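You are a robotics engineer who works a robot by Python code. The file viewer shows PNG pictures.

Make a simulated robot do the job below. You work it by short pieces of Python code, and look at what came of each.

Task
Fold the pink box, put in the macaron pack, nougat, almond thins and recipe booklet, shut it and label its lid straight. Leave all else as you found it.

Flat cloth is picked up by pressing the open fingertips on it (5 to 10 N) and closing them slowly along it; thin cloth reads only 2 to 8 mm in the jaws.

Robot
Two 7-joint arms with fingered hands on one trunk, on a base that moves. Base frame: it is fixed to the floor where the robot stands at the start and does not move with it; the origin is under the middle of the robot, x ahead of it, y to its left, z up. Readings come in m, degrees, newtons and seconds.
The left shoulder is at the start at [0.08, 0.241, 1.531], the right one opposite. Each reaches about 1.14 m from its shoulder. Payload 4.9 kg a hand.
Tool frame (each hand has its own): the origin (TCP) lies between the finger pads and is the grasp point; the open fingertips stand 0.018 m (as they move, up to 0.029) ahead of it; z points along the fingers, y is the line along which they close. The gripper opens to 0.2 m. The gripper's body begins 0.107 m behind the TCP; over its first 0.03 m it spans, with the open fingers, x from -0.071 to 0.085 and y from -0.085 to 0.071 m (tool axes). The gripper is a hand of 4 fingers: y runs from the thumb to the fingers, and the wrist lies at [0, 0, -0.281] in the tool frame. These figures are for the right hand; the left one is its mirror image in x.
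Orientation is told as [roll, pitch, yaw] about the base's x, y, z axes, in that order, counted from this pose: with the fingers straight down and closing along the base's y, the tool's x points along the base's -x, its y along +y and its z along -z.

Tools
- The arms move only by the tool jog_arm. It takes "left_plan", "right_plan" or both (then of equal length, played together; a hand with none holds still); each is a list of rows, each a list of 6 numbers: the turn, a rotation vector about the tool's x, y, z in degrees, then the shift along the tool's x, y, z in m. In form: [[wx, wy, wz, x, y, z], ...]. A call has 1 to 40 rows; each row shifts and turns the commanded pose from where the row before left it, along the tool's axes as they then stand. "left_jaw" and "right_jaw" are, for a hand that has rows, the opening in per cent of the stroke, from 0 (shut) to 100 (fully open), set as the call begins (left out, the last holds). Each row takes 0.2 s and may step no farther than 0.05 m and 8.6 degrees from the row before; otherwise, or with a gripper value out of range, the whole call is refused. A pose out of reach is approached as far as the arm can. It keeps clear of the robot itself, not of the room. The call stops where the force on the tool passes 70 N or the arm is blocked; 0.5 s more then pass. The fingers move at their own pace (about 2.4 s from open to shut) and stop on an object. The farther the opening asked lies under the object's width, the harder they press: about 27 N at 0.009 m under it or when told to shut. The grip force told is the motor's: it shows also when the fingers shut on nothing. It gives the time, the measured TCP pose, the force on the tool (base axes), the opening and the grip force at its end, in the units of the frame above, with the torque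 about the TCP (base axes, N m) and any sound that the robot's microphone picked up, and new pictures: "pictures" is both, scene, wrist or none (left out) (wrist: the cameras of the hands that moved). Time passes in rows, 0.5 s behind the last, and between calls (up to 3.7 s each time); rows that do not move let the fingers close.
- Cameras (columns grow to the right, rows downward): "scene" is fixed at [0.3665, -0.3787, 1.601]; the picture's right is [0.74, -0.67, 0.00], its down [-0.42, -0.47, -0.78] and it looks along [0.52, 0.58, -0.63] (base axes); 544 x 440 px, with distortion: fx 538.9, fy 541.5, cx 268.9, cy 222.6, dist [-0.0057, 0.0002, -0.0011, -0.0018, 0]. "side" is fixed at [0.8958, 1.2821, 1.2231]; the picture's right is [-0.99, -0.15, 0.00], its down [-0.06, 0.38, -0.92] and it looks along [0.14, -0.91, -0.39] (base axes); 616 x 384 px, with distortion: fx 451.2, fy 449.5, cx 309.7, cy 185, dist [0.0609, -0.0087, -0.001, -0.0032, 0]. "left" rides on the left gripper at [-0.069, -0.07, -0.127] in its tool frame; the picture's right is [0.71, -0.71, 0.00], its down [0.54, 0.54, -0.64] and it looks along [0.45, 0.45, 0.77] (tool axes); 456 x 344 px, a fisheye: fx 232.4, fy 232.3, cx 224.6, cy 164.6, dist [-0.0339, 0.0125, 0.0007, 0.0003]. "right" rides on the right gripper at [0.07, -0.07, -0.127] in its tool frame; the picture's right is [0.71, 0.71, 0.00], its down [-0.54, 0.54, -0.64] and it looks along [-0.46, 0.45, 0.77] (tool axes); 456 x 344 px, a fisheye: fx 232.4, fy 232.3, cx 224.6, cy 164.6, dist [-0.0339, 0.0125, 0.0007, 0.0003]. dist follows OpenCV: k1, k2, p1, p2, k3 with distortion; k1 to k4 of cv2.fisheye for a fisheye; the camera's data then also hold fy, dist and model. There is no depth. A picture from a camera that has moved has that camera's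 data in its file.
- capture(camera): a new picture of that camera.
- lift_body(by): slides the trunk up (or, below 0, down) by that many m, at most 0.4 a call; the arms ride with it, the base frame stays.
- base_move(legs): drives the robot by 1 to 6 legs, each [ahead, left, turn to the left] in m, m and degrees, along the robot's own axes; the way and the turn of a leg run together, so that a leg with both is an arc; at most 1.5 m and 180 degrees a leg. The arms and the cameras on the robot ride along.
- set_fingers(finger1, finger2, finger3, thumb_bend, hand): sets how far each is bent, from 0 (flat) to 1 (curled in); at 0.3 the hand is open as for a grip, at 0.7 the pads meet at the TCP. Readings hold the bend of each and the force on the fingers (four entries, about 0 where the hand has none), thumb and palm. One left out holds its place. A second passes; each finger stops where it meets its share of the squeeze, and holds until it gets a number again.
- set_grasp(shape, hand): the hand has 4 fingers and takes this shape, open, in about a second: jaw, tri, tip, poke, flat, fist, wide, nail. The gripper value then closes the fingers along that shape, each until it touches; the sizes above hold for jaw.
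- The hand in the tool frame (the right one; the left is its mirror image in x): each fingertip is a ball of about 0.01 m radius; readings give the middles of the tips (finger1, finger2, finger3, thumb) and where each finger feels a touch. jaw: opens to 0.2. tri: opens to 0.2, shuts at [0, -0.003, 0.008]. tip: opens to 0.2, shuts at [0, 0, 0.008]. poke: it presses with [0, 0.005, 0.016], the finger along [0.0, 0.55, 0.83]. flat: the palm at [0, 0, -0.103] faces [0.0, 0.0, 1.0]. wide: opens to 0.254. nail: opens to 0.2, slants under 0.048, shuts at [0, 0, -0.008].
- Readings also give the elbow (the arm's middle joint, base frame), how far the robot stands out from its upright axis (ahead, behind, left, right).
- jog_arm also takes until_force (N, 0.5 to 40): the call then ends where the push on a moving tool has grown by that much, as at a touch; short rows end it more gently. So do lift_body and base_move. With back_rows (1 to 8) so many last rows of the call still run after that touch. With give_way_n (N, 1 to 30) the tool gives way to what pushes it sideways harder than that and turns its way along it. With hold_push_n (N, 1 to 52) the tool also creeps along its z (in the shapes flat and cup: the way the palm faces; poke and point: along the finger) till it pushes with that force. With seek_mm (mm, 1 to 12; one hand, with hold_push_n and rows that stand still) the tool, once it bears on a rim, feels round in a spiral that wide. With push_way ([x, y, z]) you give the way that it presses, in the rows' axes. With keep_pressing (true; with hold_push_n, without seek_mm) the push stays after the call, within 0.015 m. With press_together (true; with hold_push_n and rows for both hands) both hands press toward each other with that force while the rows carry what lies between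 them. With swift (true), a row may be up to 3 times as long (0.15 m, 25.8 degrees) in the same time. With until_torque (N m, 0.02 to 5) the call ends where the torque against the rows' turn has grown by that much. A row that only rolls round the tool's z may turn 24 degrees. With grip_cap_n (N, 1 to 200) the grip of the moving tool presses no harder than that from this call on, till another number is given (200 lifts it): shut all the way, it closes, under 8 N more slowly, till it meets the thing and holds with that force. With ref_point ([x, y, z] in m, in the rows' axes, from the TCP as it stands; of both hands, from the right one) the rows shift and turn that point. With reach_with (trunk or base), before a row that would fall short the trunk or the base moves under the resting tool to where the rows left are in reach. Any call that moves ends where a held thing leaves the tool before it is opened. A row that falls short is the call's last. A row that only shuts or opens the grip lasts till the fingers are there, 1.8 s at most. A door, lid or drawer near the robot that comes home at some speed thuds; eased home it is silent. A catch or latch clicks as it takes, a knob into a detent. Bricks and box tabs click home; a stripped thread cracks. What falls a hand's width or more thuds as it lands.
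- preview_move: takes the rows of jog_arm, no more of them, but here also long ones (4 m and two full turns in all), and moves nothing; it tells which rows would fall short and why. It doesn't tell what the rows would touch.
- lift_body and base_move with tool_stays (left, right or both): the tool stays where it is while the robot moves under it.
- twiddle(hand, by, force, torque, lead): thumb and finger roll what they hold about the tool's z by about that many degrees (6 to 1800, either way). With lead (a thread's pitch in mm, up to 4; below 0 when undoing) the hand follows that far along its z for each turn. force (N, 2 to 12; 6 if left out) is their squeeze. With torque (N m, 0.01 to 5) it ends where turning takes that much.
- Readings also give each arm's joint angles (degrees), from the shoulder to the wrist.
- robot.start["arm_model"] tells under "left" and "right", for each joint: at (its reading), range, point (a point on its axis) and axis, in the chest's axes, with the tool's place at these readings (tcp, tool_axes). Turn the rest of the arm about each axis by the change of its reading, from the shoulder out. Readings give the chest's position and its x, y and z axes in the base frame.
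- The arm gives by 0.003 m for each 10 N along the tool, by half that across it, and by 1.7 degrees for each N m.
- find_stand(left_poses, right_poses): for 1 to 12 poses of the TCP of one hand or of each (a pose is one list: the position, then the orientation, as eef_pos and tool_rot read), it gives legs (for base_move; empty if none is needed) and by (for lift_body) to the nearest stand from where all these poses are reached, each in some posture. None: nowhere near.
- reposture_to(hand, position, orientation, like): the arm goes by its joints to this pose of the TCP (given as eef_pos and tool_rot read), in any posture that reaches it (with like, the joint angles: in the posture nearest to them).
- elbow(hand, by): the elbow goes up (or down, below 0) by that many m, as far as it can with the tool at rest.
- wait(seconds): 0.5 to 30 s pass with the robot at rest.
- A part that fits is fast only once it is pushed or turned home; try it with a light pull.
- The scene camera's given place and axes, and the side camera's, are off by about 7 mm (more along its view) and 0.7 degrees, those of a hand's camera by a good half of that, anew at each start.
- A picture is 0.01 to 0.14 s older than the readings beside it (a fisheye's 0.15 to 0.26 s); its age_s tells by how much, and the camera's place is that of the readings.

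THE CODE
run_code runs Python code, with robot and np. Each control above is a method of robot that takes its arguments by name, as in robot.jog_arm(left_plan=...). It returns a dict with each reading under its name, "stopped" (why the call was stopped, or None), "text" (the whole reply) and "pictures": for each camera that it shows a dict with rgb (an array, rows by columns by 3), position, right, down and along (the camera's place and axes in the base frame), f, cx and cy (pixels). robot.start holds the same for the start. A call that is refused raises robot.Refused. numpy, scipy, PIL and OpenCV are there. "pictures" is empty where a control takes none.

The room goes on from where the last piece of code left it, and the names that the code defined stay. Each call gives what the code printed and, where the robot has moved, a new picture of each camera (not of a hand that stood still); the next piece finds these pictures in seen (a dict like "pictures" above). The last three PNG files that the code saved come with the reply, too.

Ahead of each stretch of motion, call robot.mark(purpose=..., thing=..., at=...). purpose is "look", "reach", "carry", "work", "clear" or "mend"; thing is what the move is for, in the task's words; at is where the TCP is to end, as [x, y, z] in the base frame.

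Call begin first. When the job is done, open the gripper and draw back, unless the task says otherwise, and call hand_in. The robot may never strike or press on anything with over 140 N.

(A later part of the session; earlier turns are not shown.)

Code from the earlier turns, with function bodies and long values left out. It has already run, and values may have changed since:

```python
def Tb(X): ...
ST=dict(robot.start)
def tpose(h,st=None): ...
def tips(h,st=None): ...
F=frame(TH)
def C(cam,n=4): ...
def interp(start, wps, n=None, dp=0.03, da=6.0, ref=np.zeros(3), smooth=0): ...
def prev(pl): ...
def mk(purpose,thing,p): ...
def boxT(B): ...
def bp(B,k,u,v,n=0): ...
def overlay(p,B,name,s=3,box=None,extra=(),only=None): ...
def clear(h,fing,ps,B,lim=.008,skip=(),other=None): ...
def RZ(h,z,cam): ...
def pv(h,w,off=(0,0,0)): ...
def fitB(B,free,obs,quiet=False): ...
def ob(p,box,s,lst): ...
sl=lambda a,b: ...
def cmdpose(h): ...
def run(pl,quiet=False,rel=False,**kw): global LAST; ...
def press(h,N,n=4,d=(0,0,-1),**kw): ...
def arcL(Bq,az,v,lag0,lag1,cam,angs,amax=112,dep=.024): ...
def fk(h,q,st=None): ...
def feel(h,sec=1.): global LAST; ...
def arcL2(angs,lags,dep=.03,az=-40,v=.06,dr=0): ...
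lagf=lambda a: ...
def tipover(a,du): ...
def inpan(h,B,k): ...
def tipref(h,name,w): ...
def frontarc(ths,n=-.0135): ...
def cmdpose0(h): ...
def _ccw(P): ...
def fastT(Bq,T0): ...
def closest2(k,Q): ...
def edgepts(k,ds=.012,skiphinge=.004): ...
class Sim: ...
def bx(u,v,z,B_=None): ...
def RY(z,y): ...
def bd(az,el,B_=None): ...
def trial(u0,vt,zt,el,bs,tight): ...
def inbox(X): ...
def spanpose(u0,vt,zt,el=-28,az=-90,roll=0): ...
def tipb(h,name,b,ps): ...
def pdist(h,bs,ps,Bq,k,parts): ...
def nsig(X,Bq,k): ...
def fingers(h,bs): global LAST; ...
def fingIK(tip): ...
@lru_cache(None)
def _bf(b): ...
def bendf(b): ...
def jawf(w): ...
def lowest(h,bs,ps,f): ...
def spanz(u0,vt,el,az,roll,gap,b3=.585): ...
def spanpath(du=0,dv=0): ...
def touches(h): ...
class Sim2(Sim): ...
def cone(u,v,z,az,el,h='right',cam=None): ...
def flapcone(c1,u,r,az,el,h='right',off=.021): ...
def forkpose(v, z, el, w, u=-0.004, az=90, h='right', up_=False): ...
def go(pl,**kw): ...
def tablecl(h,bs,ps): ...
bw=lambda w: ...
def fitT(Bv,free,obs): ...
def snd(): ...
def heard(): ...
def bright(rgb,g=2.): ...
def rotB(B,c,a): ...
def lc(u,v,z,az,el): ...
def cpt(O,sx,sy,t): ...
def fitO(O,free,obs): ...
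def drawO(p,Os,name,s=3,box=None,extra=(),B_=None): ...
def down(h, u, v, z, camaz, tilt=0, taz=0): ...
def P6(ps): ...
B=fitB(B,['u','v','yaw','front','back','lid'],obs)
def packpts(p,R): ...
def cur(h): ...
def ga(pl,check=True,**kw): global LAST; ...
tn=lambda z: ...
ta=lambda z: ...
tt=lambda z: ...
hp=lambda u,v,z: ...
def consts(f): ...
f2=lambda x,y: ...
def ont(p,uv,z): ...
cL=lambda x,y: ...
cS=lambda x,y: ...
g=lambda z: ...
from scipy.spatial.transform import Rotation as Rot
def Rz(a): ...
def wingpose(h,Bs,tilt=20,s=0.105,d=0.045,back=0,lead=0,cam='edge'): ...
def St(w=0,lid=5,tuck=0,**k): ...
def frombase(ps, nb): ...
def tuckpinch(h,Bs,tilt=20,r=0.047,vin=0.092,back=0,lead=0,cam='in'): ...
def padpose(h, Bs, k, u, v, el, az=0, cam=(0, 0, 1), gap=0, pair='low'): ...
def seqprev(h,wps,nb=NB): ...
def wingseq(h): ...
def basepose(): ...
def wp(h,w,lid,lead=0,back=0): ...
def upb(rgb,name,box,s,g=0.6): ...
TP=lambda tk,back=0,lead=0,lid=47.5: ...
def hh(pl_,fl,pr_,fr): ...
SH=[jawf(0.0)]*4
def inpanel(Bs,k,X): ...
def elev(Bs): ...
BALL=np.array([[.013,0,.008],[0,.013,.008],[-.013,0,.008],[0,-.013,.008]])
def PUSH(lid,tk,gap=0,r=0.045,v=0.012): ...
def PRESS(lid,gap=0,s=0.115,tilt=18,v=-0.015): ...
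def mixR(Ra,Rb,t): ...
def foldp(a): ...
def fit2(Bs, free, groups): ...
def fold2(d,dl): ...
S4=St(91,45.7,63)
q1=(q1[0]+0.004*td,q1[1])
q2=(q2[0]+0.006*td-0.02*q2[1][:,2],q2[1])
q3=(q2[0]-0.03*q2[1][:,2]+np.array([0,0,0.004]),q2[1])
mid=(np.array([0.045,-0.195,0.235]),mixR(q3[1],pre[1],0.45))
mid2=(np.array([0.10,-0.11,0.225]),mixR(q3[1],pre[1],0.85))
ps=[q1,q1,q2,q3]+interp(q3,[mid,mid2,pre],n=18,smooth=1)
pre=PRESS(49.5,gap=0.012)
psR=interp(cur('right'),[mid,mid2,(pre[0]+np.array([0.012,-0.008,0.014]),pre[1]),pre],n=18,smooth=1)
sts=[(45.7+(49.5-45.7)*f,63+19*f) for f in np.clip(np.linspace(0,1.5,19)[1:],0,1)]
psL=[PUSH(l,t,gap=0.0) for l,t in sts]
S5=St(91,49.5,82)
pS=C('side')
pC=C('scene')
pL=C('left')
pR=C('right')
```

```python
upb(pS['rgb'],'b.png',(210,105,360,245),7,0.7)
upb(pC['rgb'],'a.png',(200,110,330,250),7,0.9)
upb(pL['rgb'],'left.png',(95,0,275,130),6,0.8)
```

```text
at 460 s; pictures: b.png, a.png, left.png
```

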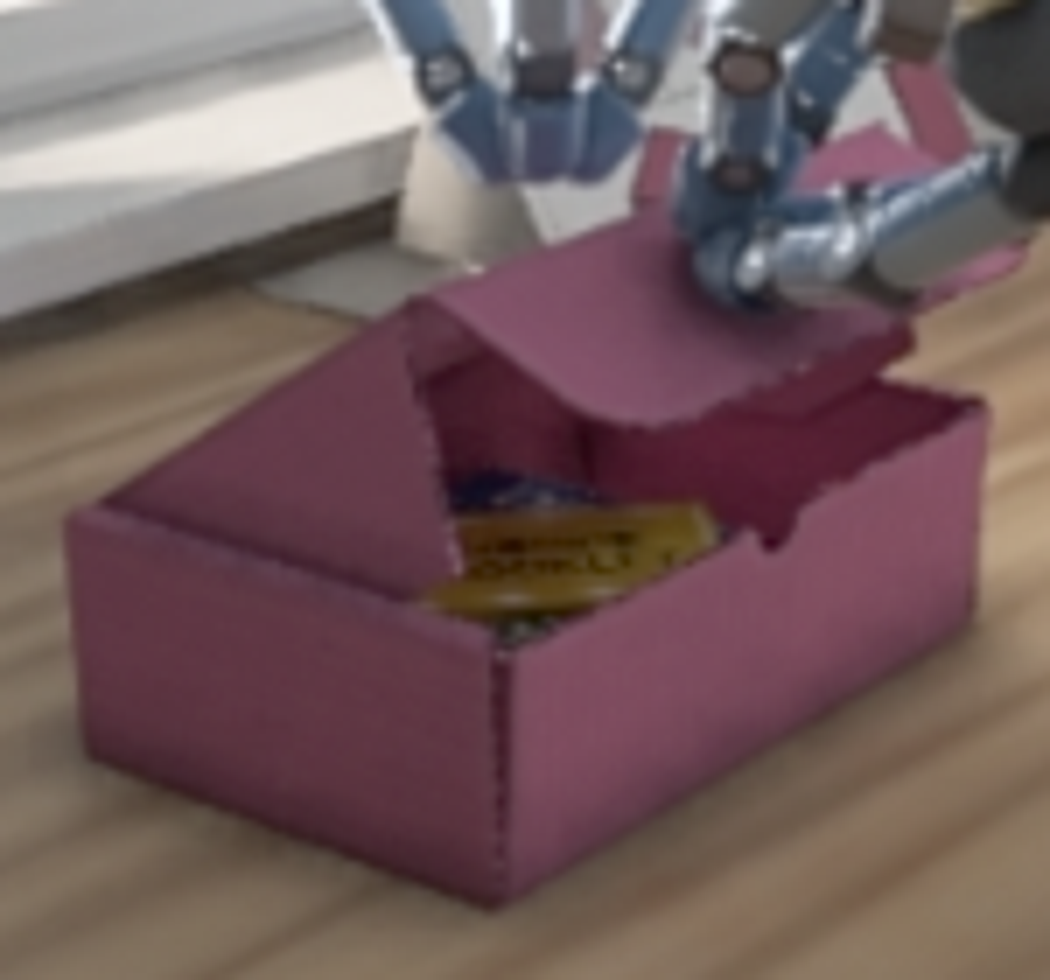

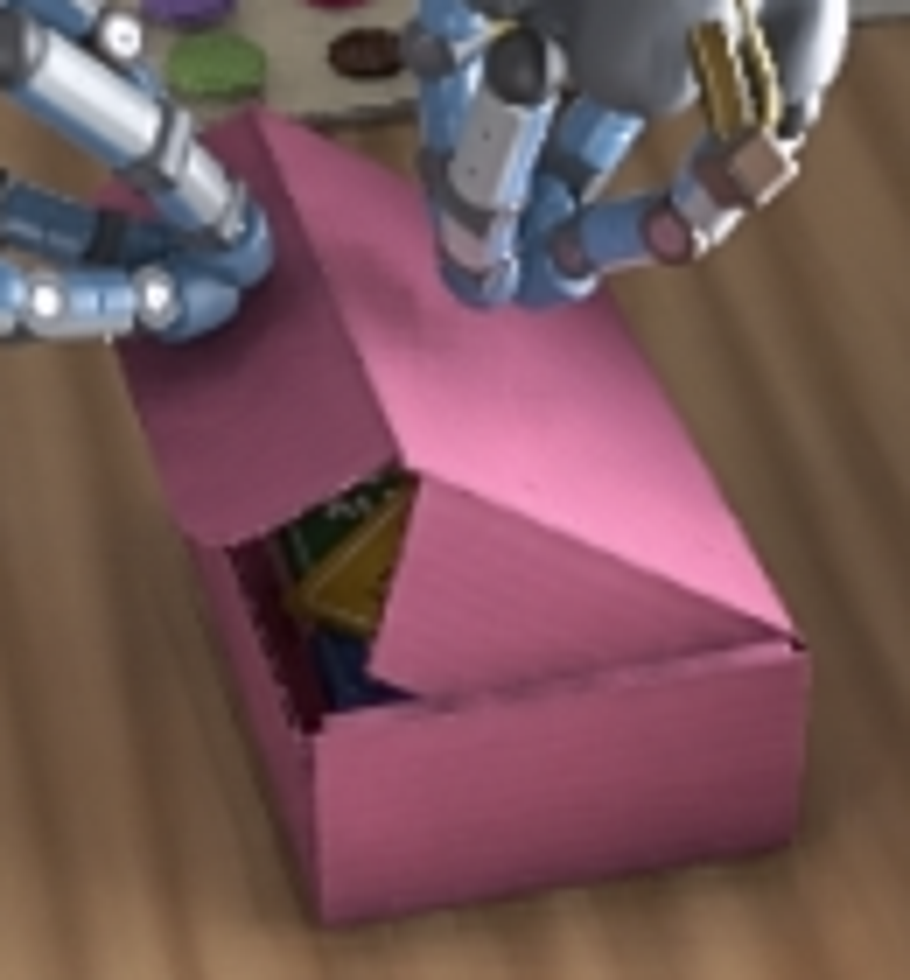

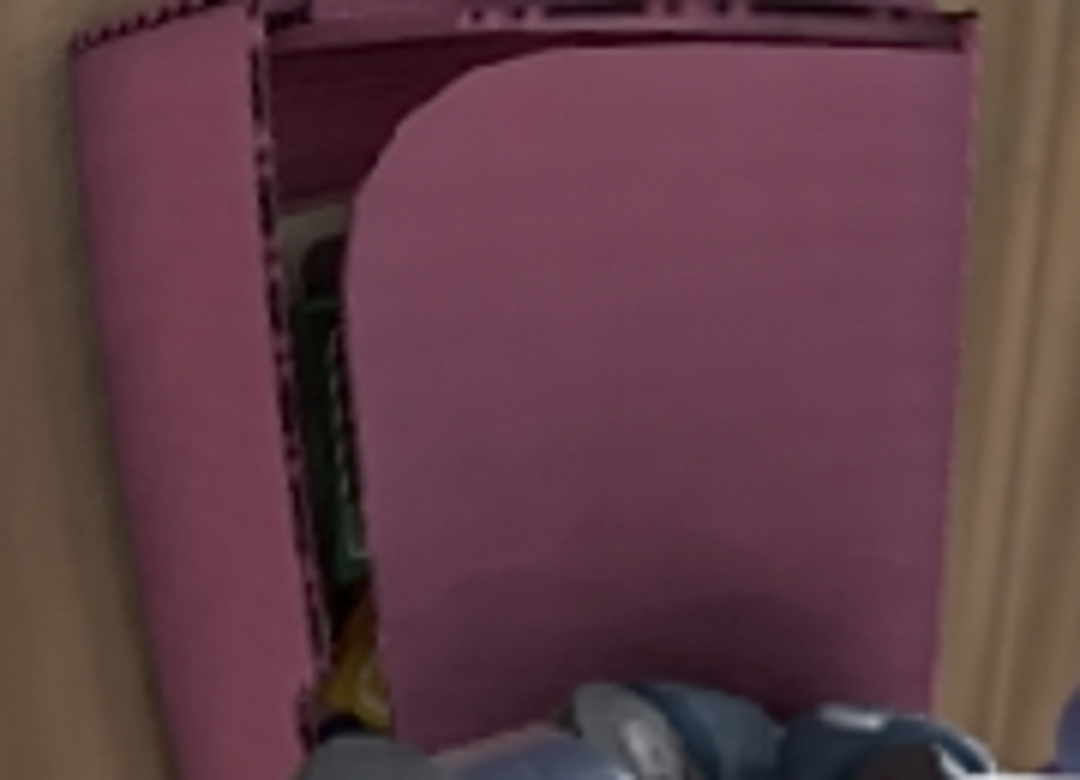

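```python
G=[(pS,(210,105),7,[((492,906),('base',-.0785,.1235)),((88,758),('base',.0785,.1235)),((972,617),('base',-.0785,-.1235)),((420,298),('lid',.311,.112,-.001)),((882,125),('lid',.311,-.112,-.001))]),
   (pC,(200,110),7,[((322,920),('base',-.0785,-.1235)),((792,840),('base',.0785,-.1235)),((260,112),('lid',.311,.112,-.001)),((405,466),('lid',.311,-.112,-.001)),((795,635),('lid',.157,-.112,-.001)),((368,672),('wR',.279,-.182))]),
   (pL,(95,0),6,[((975,20),('lid',.311,.112,-.001)),((343,270),('tuck',.382,.078)),((72,45),('base',-.0785,.1235))])]
S5=fit2(St(91,58,62),['u','v','yaw','lid','tuck','back','wR'],G)
print(inpanel(S5,'tuck',Tb(np.array(tips('left')))), elev(S5))
overlay(pR,S5,'right.png',s=2,only=['lid','wL','wR','tuck','base','oR','front'])
overlay(pL,S5,'left.png',s=2,only=['lid','wL','wR','tuck','base','oL','front'])
overlay(pS,S5,'b.png',s=5,box=(185,65,375,250),only=['lid','wL','wR','tuck','base','oL','oR','front'])
```

```text
{'u': 0.0943, 'v': -0.0381, 'yaw': 0.7113, 'lid': 58.3194, 'tuck': 80.8824, 'back': 87.5184, 'wR': 92.9811} [0.8 0.9 0.9 1.2 1.4 1.6 1.4 1.6 0.4 0.9 0.1 3.  3.  2.8]
[[ 0.34    0.0198 -0.0308]
 [ 0.3379  0.0057 -0.0303]
 [ 0.3248  0.0049 -0.031 ]
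 [ 0.3269  0.0184 -0.0312]] 34.162263746943864
at 460 s; pictures: right.png, left.png, b.png
```

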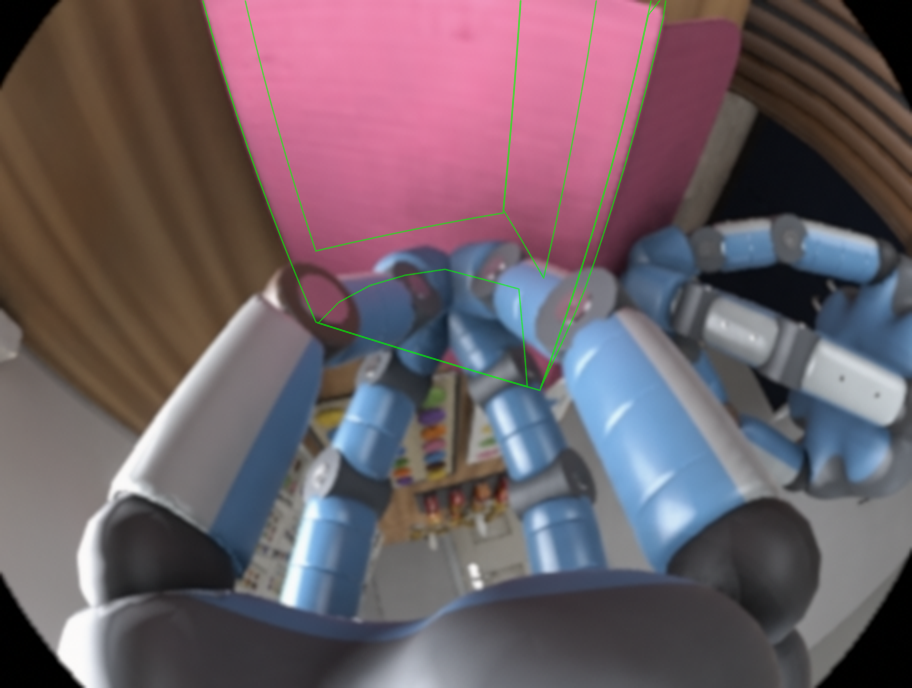

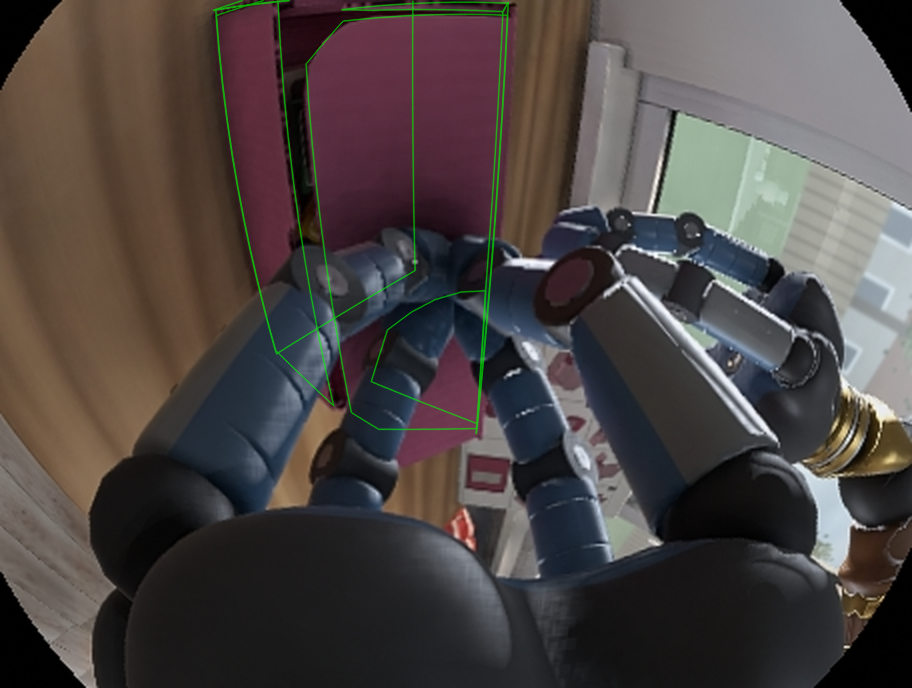

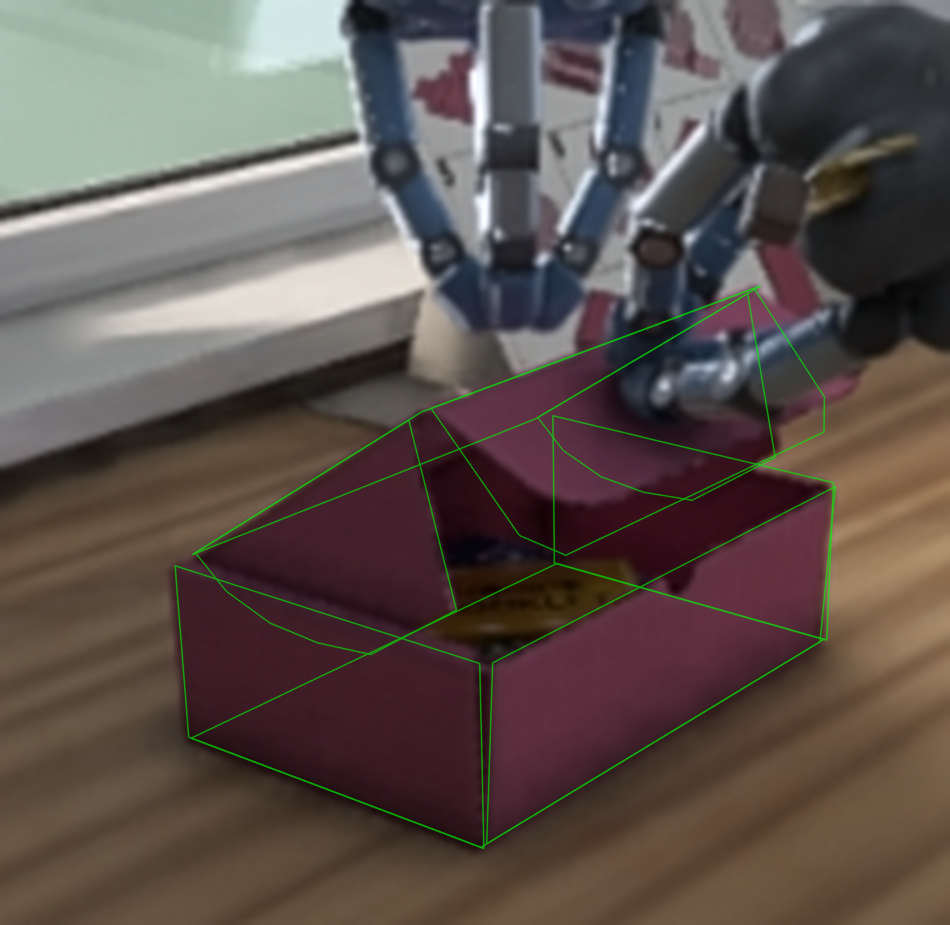

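```python
B.update(u=0.0943,v=-0.0381,yaw=0.8,back=87.5)
tl_=Tb(np.array(tips('left')))
for tk in [52,55,58,61]:
    print(tk,np.round(inpanel(St(91,58.3,tk),'tuck',tl_),4).tolist())
def PRESS(lid,gap=0,s=0.115,tilt=18,v=-0.0,lean=0):
    Bs=St(91,lid,100); N=-boxT(Bs)['lid'][:3,2]
    z=Rz(B['yaw'])@np.array([-np.tan(np.radians(lean)),np.tan(np.radians(tilt)),-1]); R=RZ('right',z,(0,-1,0))
    balls=BALL@R.T; dn=balls@N; c=balls[dn.argmin()]
    return (bp(Bs,'lid',0.157+s,v)+N*(0.0125+gap)-c,R)
S5=St(91,58.3,56)
bs=PRESS(58.3,0,s=0.018,v=0.008,tilt=12,lean=3)
print(bs[0],clear('right',SH,bs,S5,lim=0.01),pv('right',[PRESS(58.3,0.012,s=0.018,v=0.008,tilt=12,lean=3),PRESS(58.3,-0.006,s=0.018,v=0.008,tilt=12,lean=3)]))
overlay(pS,S5,'b.png',s=5,box=(185,65,375,250),only=['lid','wL','wR','tuck','base','oL','oR','front'])
overlay(pR,S5,'right.png',s=2,only=['lid','wL','wR','tuck','base','oR','front'])
```

```text
52 [[0.3513, 0.0199, -0.0128], [0.3493, 0.0058, -0.0135], [0.3381, 0.005, -0.0204], [0.34, 0.0186, -0.0196]]
55 [[0.3506, 0.0199, -0.0149], [0.3486, 0.0058, -0.0155], [0.337, 0.005, -0.0218], [0.339, 0.0186, -0.0211]]
58 [[0.3498, 0.0199, -0.017], [0.3477, 0.0058, -0.0174], [0.3358, 0.005, -0.0231], [0.3378, 0.0186, -0.0225]]
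61 [[0.3488, 0.0199, -0.019], [0.3467, 0.0058, -0.0193], [0.3346, 0.005, -0.0244], [0.3366, 0.0186, -0.0239]]
[ 0.178  -0.0217  0.1091] ['f12-back(in) 9', 'th2-back(out) 9', 'f11-lid(out) 9', 'f12-lid(out) 1', 'f22-lid(out) 4', 'th2-lid(out) 9'] (2, 'every row is in reach')
at 460 s; pictures: scene, side, b.png, right.png
```

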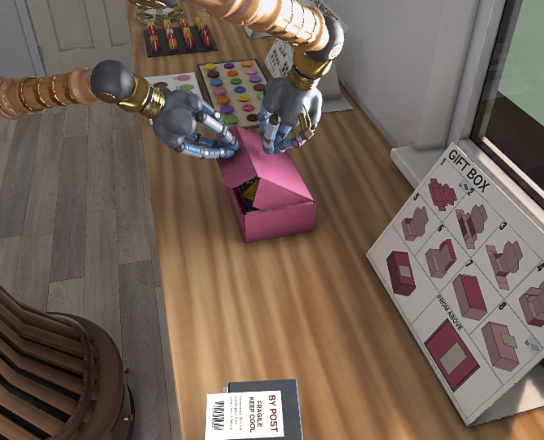

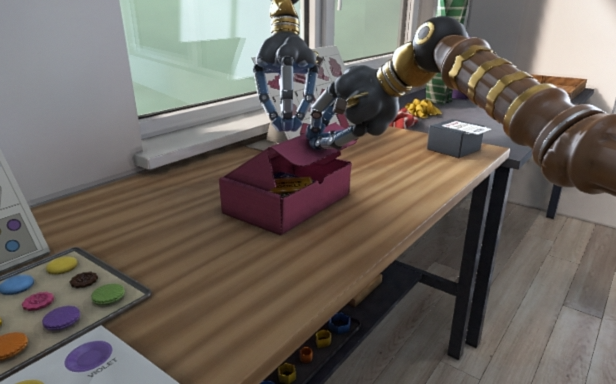

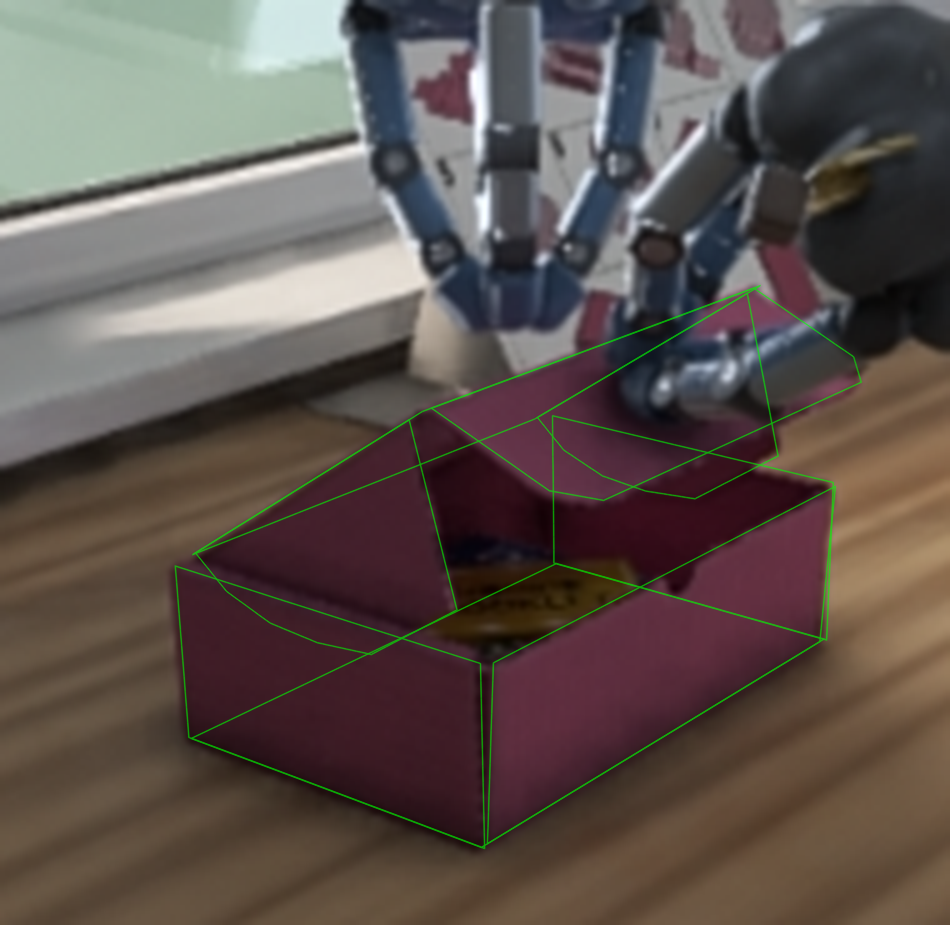

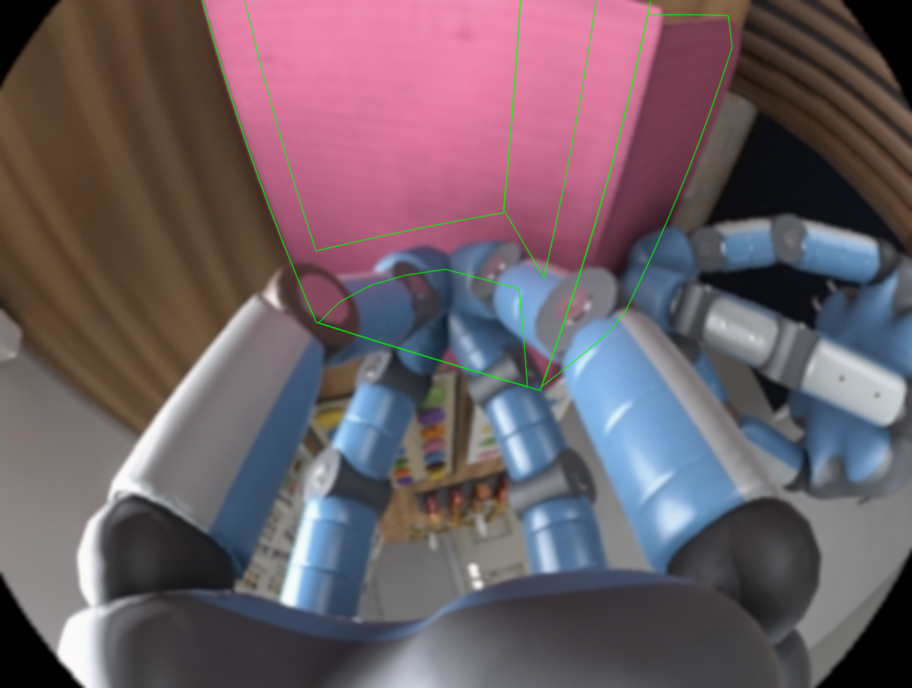

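```python
BS=lambda gap: PRESS(58.3,gap,s=0.016,v=0.008,tilt=10,lean=2)
mk('work','pink box (hold at the lid hinge)',BS(0)[0])
a=BS(0.008)
ps=interp(cur('right'),[(a[0]+np.array([-0.005,0,0.02]),a[1]),a],n=6,smooth=1)
for p in ps: print(clear('right',SH,p,S5,lim=0.007),end=';')
ga({'right':ps})
t=(a[0]+np.array([0,0,-0.018]),a[1])
ga({'right':interp(cur('right'),[t],n=6)},until_force=6)
print(inpanel(S5,'lid',Tb(np.array(tips('right')))),F@np.array(ST['left_force']))
```

```text
[];[];[];[];[];[];t 461.9 right p [ 0.1824 -0.0229  0.1134] err [-1.6 -1.6 -1.1] 0.7 F [0.7 0.2 0.1] w 0.0 ff [0.0, 0.0, 0.1, 0.0, 0.1, 0.0] q [-0.1, 74.6, -121.9, 33.2, -59.2, 56.8, 72.0]
>> ["stopped in row 6 (right hand): the force on the tool changed by as much as was asked; the commanded pose now lies on the row's line, as far along as the tool got"]
t 463.8 right p [ 0.1873 -0.0216  0.1007] err [ 3.3 -0.2  4.2] 0.7 F [0.7 0.3 1.6] w 0.0 ff [0.0, 0.0, 0.0, 0.0, 0.0, 0.0] q [-2.6, 72.1, -120.5, 26.9, -58.3, 58.0, 68.7]
[[ 0.1596  0.0102 -0.0126]
 [ 0.1617  0.0237 -0.0145]
 [ 0.1513  0.0241 -0.0204]
 [ 0.1509  0.0111 -0.0186]] [-1.4984 -0.5955  1.9   ]
at 464 s; pictures: scene, right, side
```

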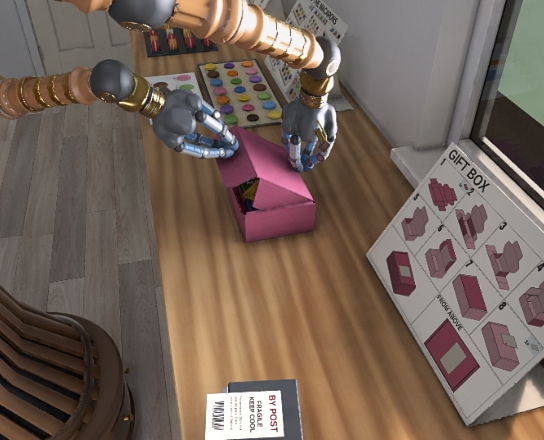

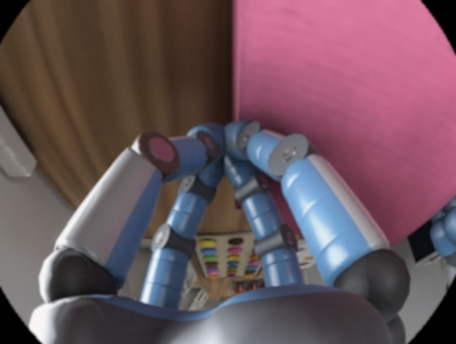

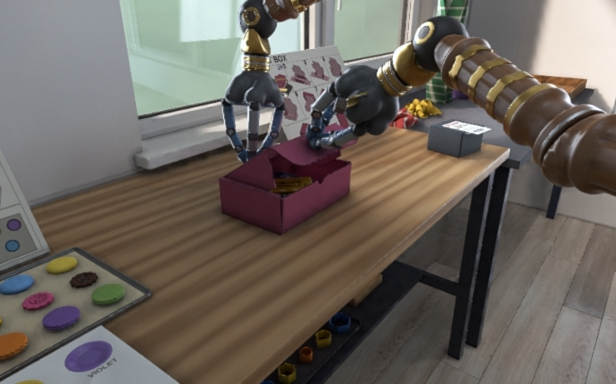

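```python
def PUSH2(lid,tk,el,r,gap=0,v=0.0125):
    Bs=St(91,lid,tk); R=RZ('left',bd(0,-el,Bs),bd(90,0,Bs)); T=boxT(Bs)['tuck'][:3,:3]; N=-T[:,2]
    balls=BALL@R.T; i=np.argsort(-(balls@T[:,0])); c=balls[i[:2]].mean(0)
    return (bp(Bs,'tuck',0.311+r,v)+N*(0.0125+gap)-c,R)
print(cur('left')[0],PUSH2(58.3,54,39.5,0.041)[0])
fs=np.linspace(0,1,10)[1:]
psL=[PUSH2(58.3,54+28*f,39.5-14*f,0.041-0.002*f,gap=-0.001*f) for f in fs]; psL.append(psL[-1])
c0=cur('right'); Nl=-boxT(S5)['lid'][:3,2]
tr=(c0[0]-0.0025*Nl,c0[1])
mk('work','lid of the pink box (tuck flap)',psL[-1][0])
ga({'left':psL,'right':[tr]*len(psL)})
S6=St(91,58.3,82)
print(inpanel(S6,'tuck',Tb(np.array(tips('left')))))
pS=C('side');pC=C('scene');pL=C('left');pR=C('right')
overlay(pC,S6,'a.png',s=6,box=(200,110,330,250),only=['lid','wL','wR','tuck','base','oR','front'])
overlay(pL,S6,'left.png',s=2,only=['lid','wL','wR','tuck','base','oL','front'])
overlay(pS,S6,'b.png',s=5,box=(185,65,375,250),only=['lid','wL','wR','tuck','base','oL','oR','front'])
```

```text
[ 0.0053 -0.0257  0.1767] [ 0.0056 -0.0268  0.176 ]
t 465.9 left p [ 0.0081 -0.0252  0.158 ] err [-2.6  1.6  1.4] 0.2 F [-4.4  0.2  4. ] w 0.0001 ff [0.0, 0.0, 0.0, 0.0, 0.1, 0.0] q [-15.4, -8.5, -18.9, 103.8, -48.2, -45.6, -83.1]
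t 465.9 right p [ 0.1867 -0.0215  0.1006] err [0.8 0.  2. ] 0.4 F [ 4.8 -0.7  4.4] w 0.0 ff [0.0, 0.0, 0.0, 0.0, 0.0, 0.0] q [-2.4, 72.2, -120.7, 27.4, -58.5, 57.5, 69.0]
[[ 0.3489  0.0211 -0.0141]
 [ 0.347   0.007  -0.0143]
 [ 0.3344  0.006  -0.0179]
 [ 0.3362  0.0196 -0.0174]]
at 466 s; pictures: scene, left, side, a.png, left.png, b.png
```

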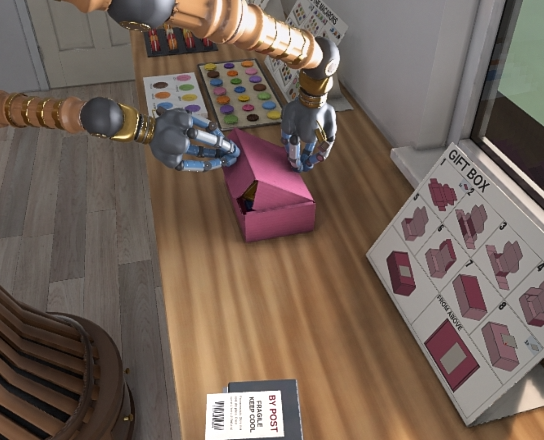

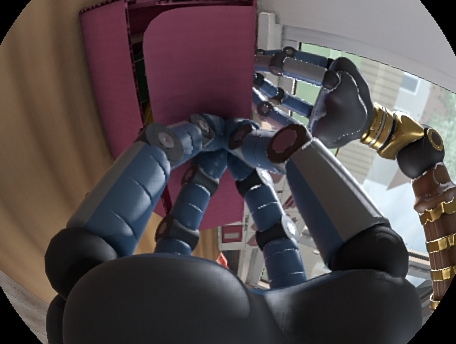

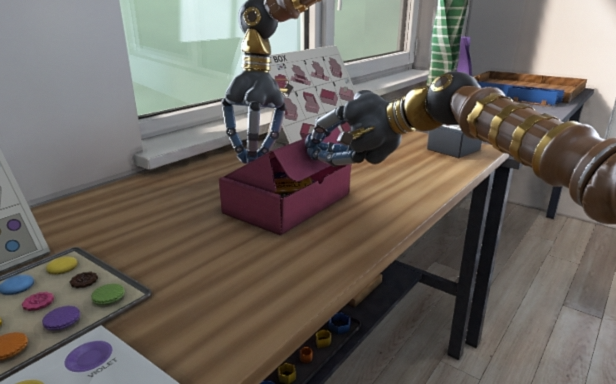

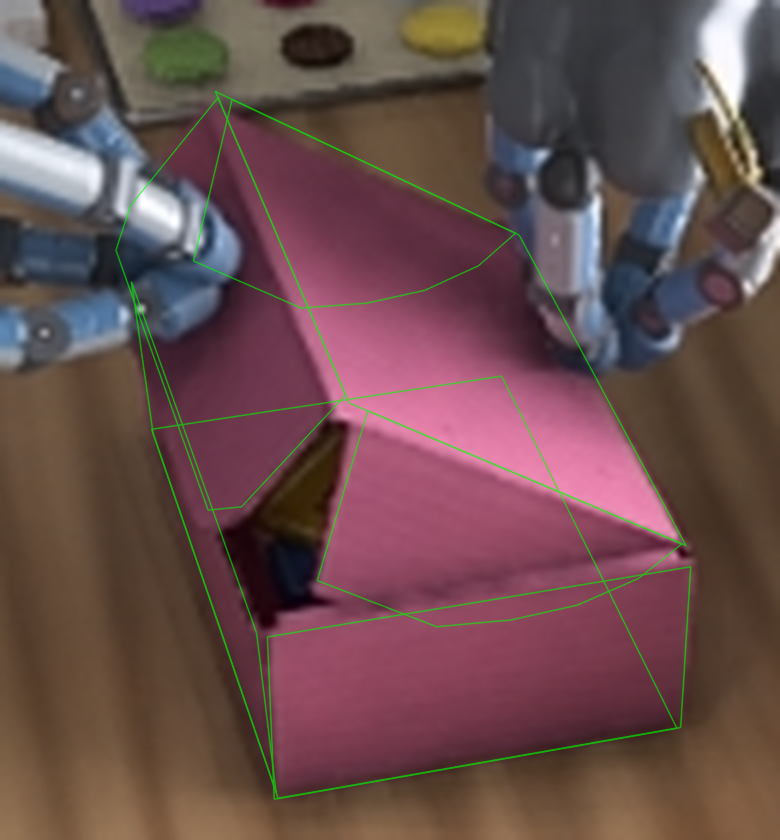

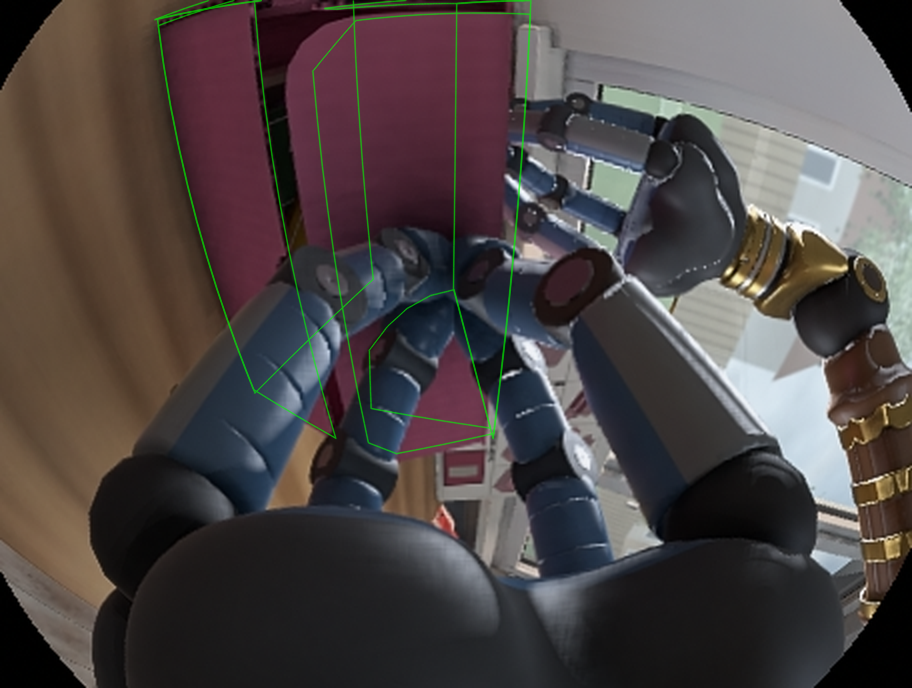

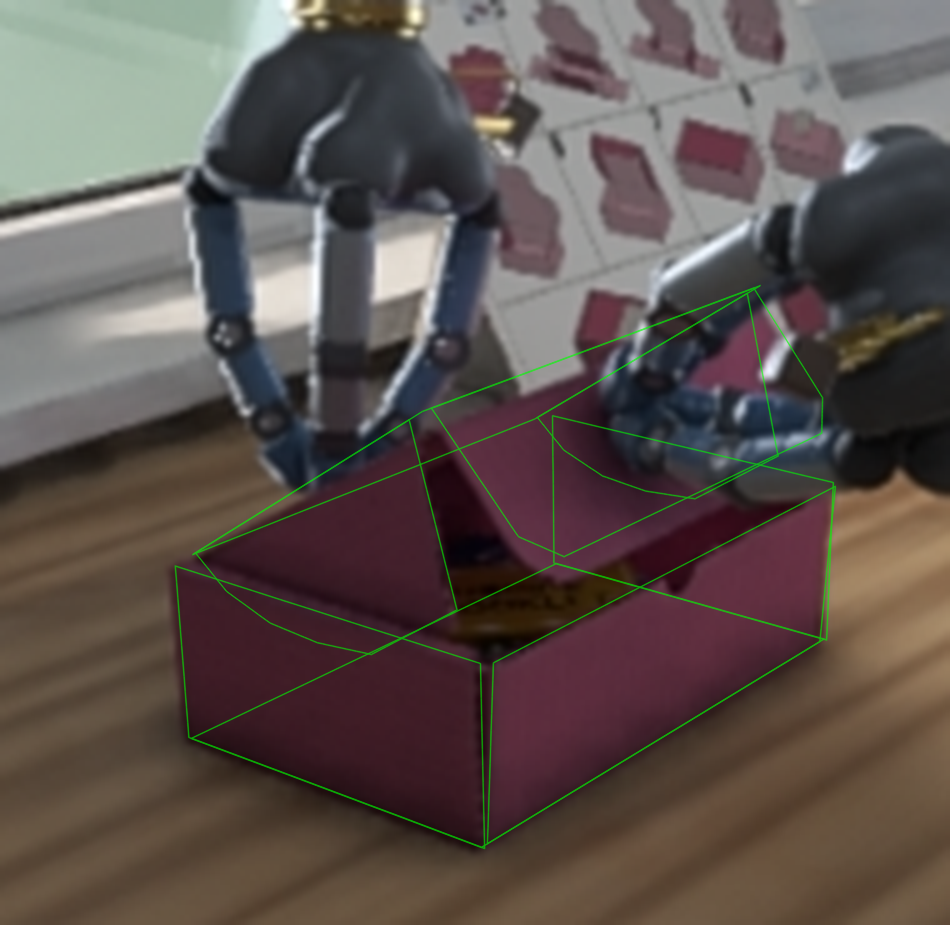

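```python
upb(pS['rgb'],'b.png',(240,120,360,220),8,0.7)
upb(pC['rgb'],'a.png',(205,115,325,235),8,0.9)
for lid in [61,62,63]:
  for tk in [74,77,80]:
    print(lid,tk,np.round(inpanel(St(91,lid,tk),'tuck',Tb(np.array(tips('left'))))[:,[0,2]],4).tolist())
overlay(pL,St(91,62,76),'left.png',s=2,only=['lid','wL','wR','tuck','base','oL','front'])
```

```text
61 74 [[0.343, -0.0123], [0.3412, -0.0127], [0.3289, -0.0175], [0.3306, -0.0169]]
61 77 [[0.3423, -0.014], [0.3405, -0.0143], [0.328, -0.0184], [0.3297, -0.0179]]
61 80 [[0.3415, -0.0156], [0.3397, -0.0158], [0.327, -0.0192], [0.3288, -0.0188]]
62 74 [[0.3402, -0.0136], [0.3384, -0.014], [0.326, -0.0185], [0.3278, -0.0179]]
62 77 [[0.3394, -0.0151], [0.3376, -0.0154], [0.325, -0.0192], [0.3268, -0.0188]]
62 80 [[0.3386, -0.0166], [0.3368, -0.0168], [0.324, -0.0199], [0.3258, -0.0196]]
63 74 [[0.3374, -0.0148], [0.3355, -0.0152], [0.3231, -0.0195], [0.3248, -0.0189]]
63 77 [[0.3365, -0.0162], [0.3347, -0.0164], [0.322, -0.0201], [0.3238, -0.0196]]
63 80 [[0.3357, -0.0175], [0.3338, -0.0177], [0.321, -0.0206], [0.3228, -0.0203]]
at 466 s; pictures: b.png, a.png, left.png
```

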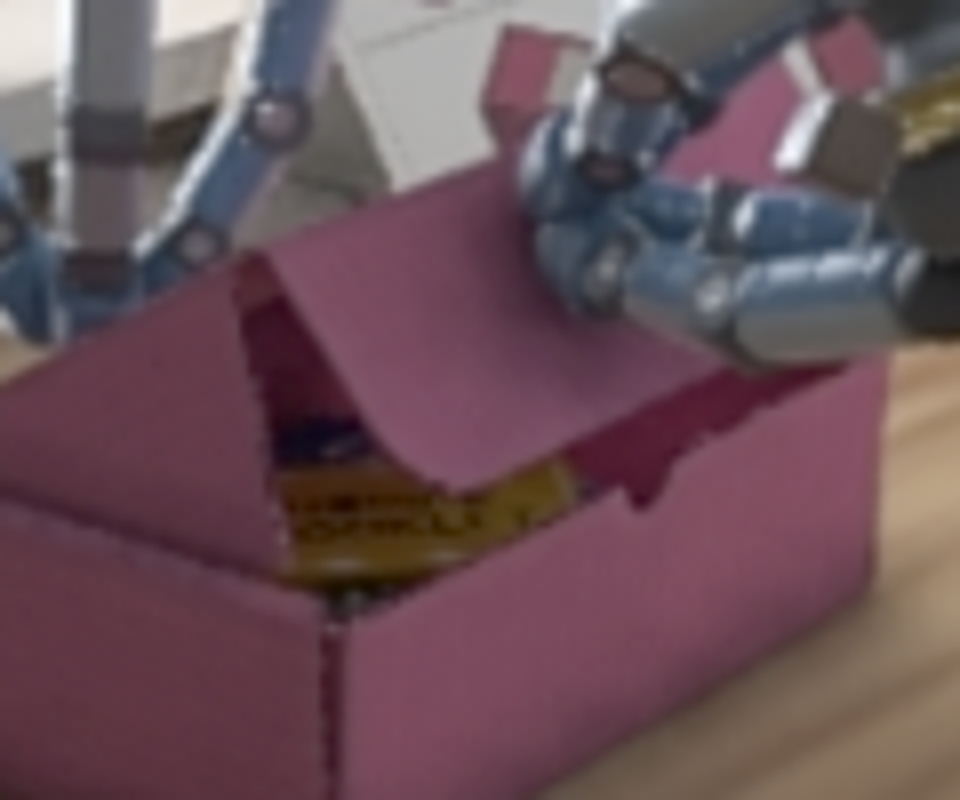

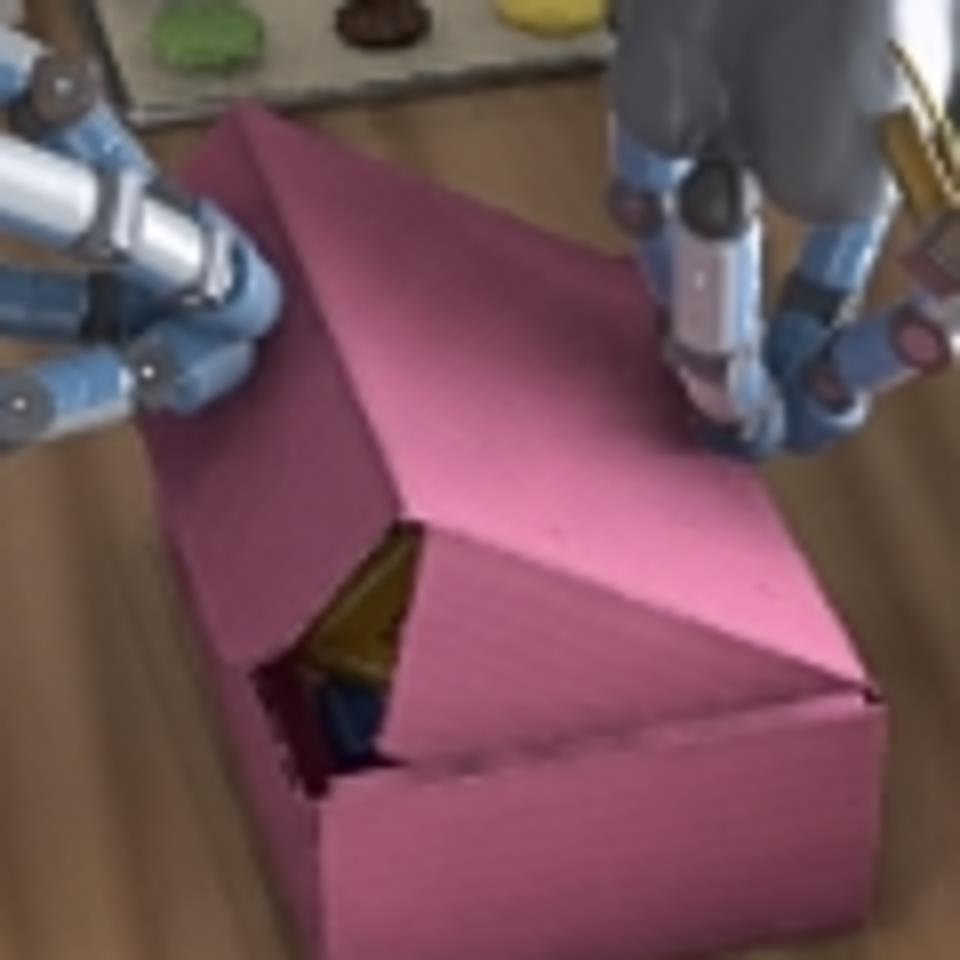

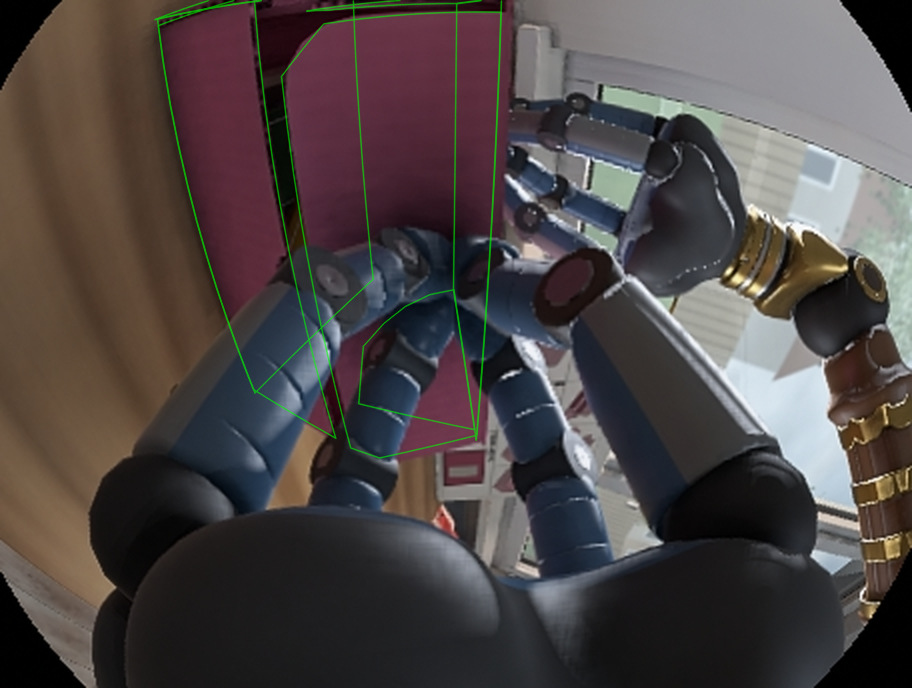

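```python
print(cur('left')[0],tpose('left')[0],PUSH2(61.3,77,25.5,0.030,gap=-0.002)[0])
fs=np.linspace(0,1,9)[1:]
off=cur('left')[0]-PUSH2(61.3,77,25.5,0.030,gap=-0.002)[0]
psL=[]
for f in fs:
    q=PUSH2(61.3-1.0*f,77+27*f,25.5-22.5*f,0.030,gap=-0.002); psL.append((q[0]+off,q[1]))
psL.append(psL[-1])
print(clear('left',SH,psL[-1],St(91,61,104),lim=0.02))
ga({'left':psL})
print(F@np.array(ST['right_force']))
S7=St(91,61,103)
print(inpanel(S7,'tuck',Tb(np.array(tips('left')))))
pS=C('side');pC=C('scene');pL=C('left');pR=C('right')
overlay(pC,S7,'a.png',s=6,box=(200,110,330,250),only=['lid','wL','wR','tuck','base','oR','front'])
overlay(pL,S7,'left.png',s=2,only=['lid','wL','wR','tuck','base','oL','front'])
upb(pS['rgb'],'b.png',(240,120,360,220),8,0.7)
```

```text
[ 0.0107 -0.0268  0.1566] [ 0.0081 -0.0252  0.158 ] [ 0.0126 -0.0267  0.1568]
['f12-lid(in) 17', 'f22-lid(in) 17', 'f32-lid(in) 8', 'th2-lid(in) 8', 'f11-tuck(out) 16', 'f12-tuck(out) 0', 'f21-tuck(out) 16', 'f22-tuck(out) 0', 'f32-tuck(out) 4', 'th2-tuck(out) 4']
t 467.8 left p [ 0.0164 -0.0257  0.145 ] err [-0.6  1.  -0.7] 0.4 F [-5.5 -1.3  2.9] w 0.0001 ff [0.0, 0.0, 0.0, 0.0, 0.0, 0.0] q [-17.2, -8.4, -18.0, 87.3, -102.4, -36.3, -30.7]
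[ 4.2627 -0.2812  4.6   ]
[[ 0.3391  0.0205 -0.0116]
 [ 0.3361  0.0073 -0.0124]
 [ 0.3245  0.0053 -0.0152]
 [ 0.3263  0.0189 -0.0147]]
at 468 s; pictures: scene, left, side, a.png, left.png, b.png
```

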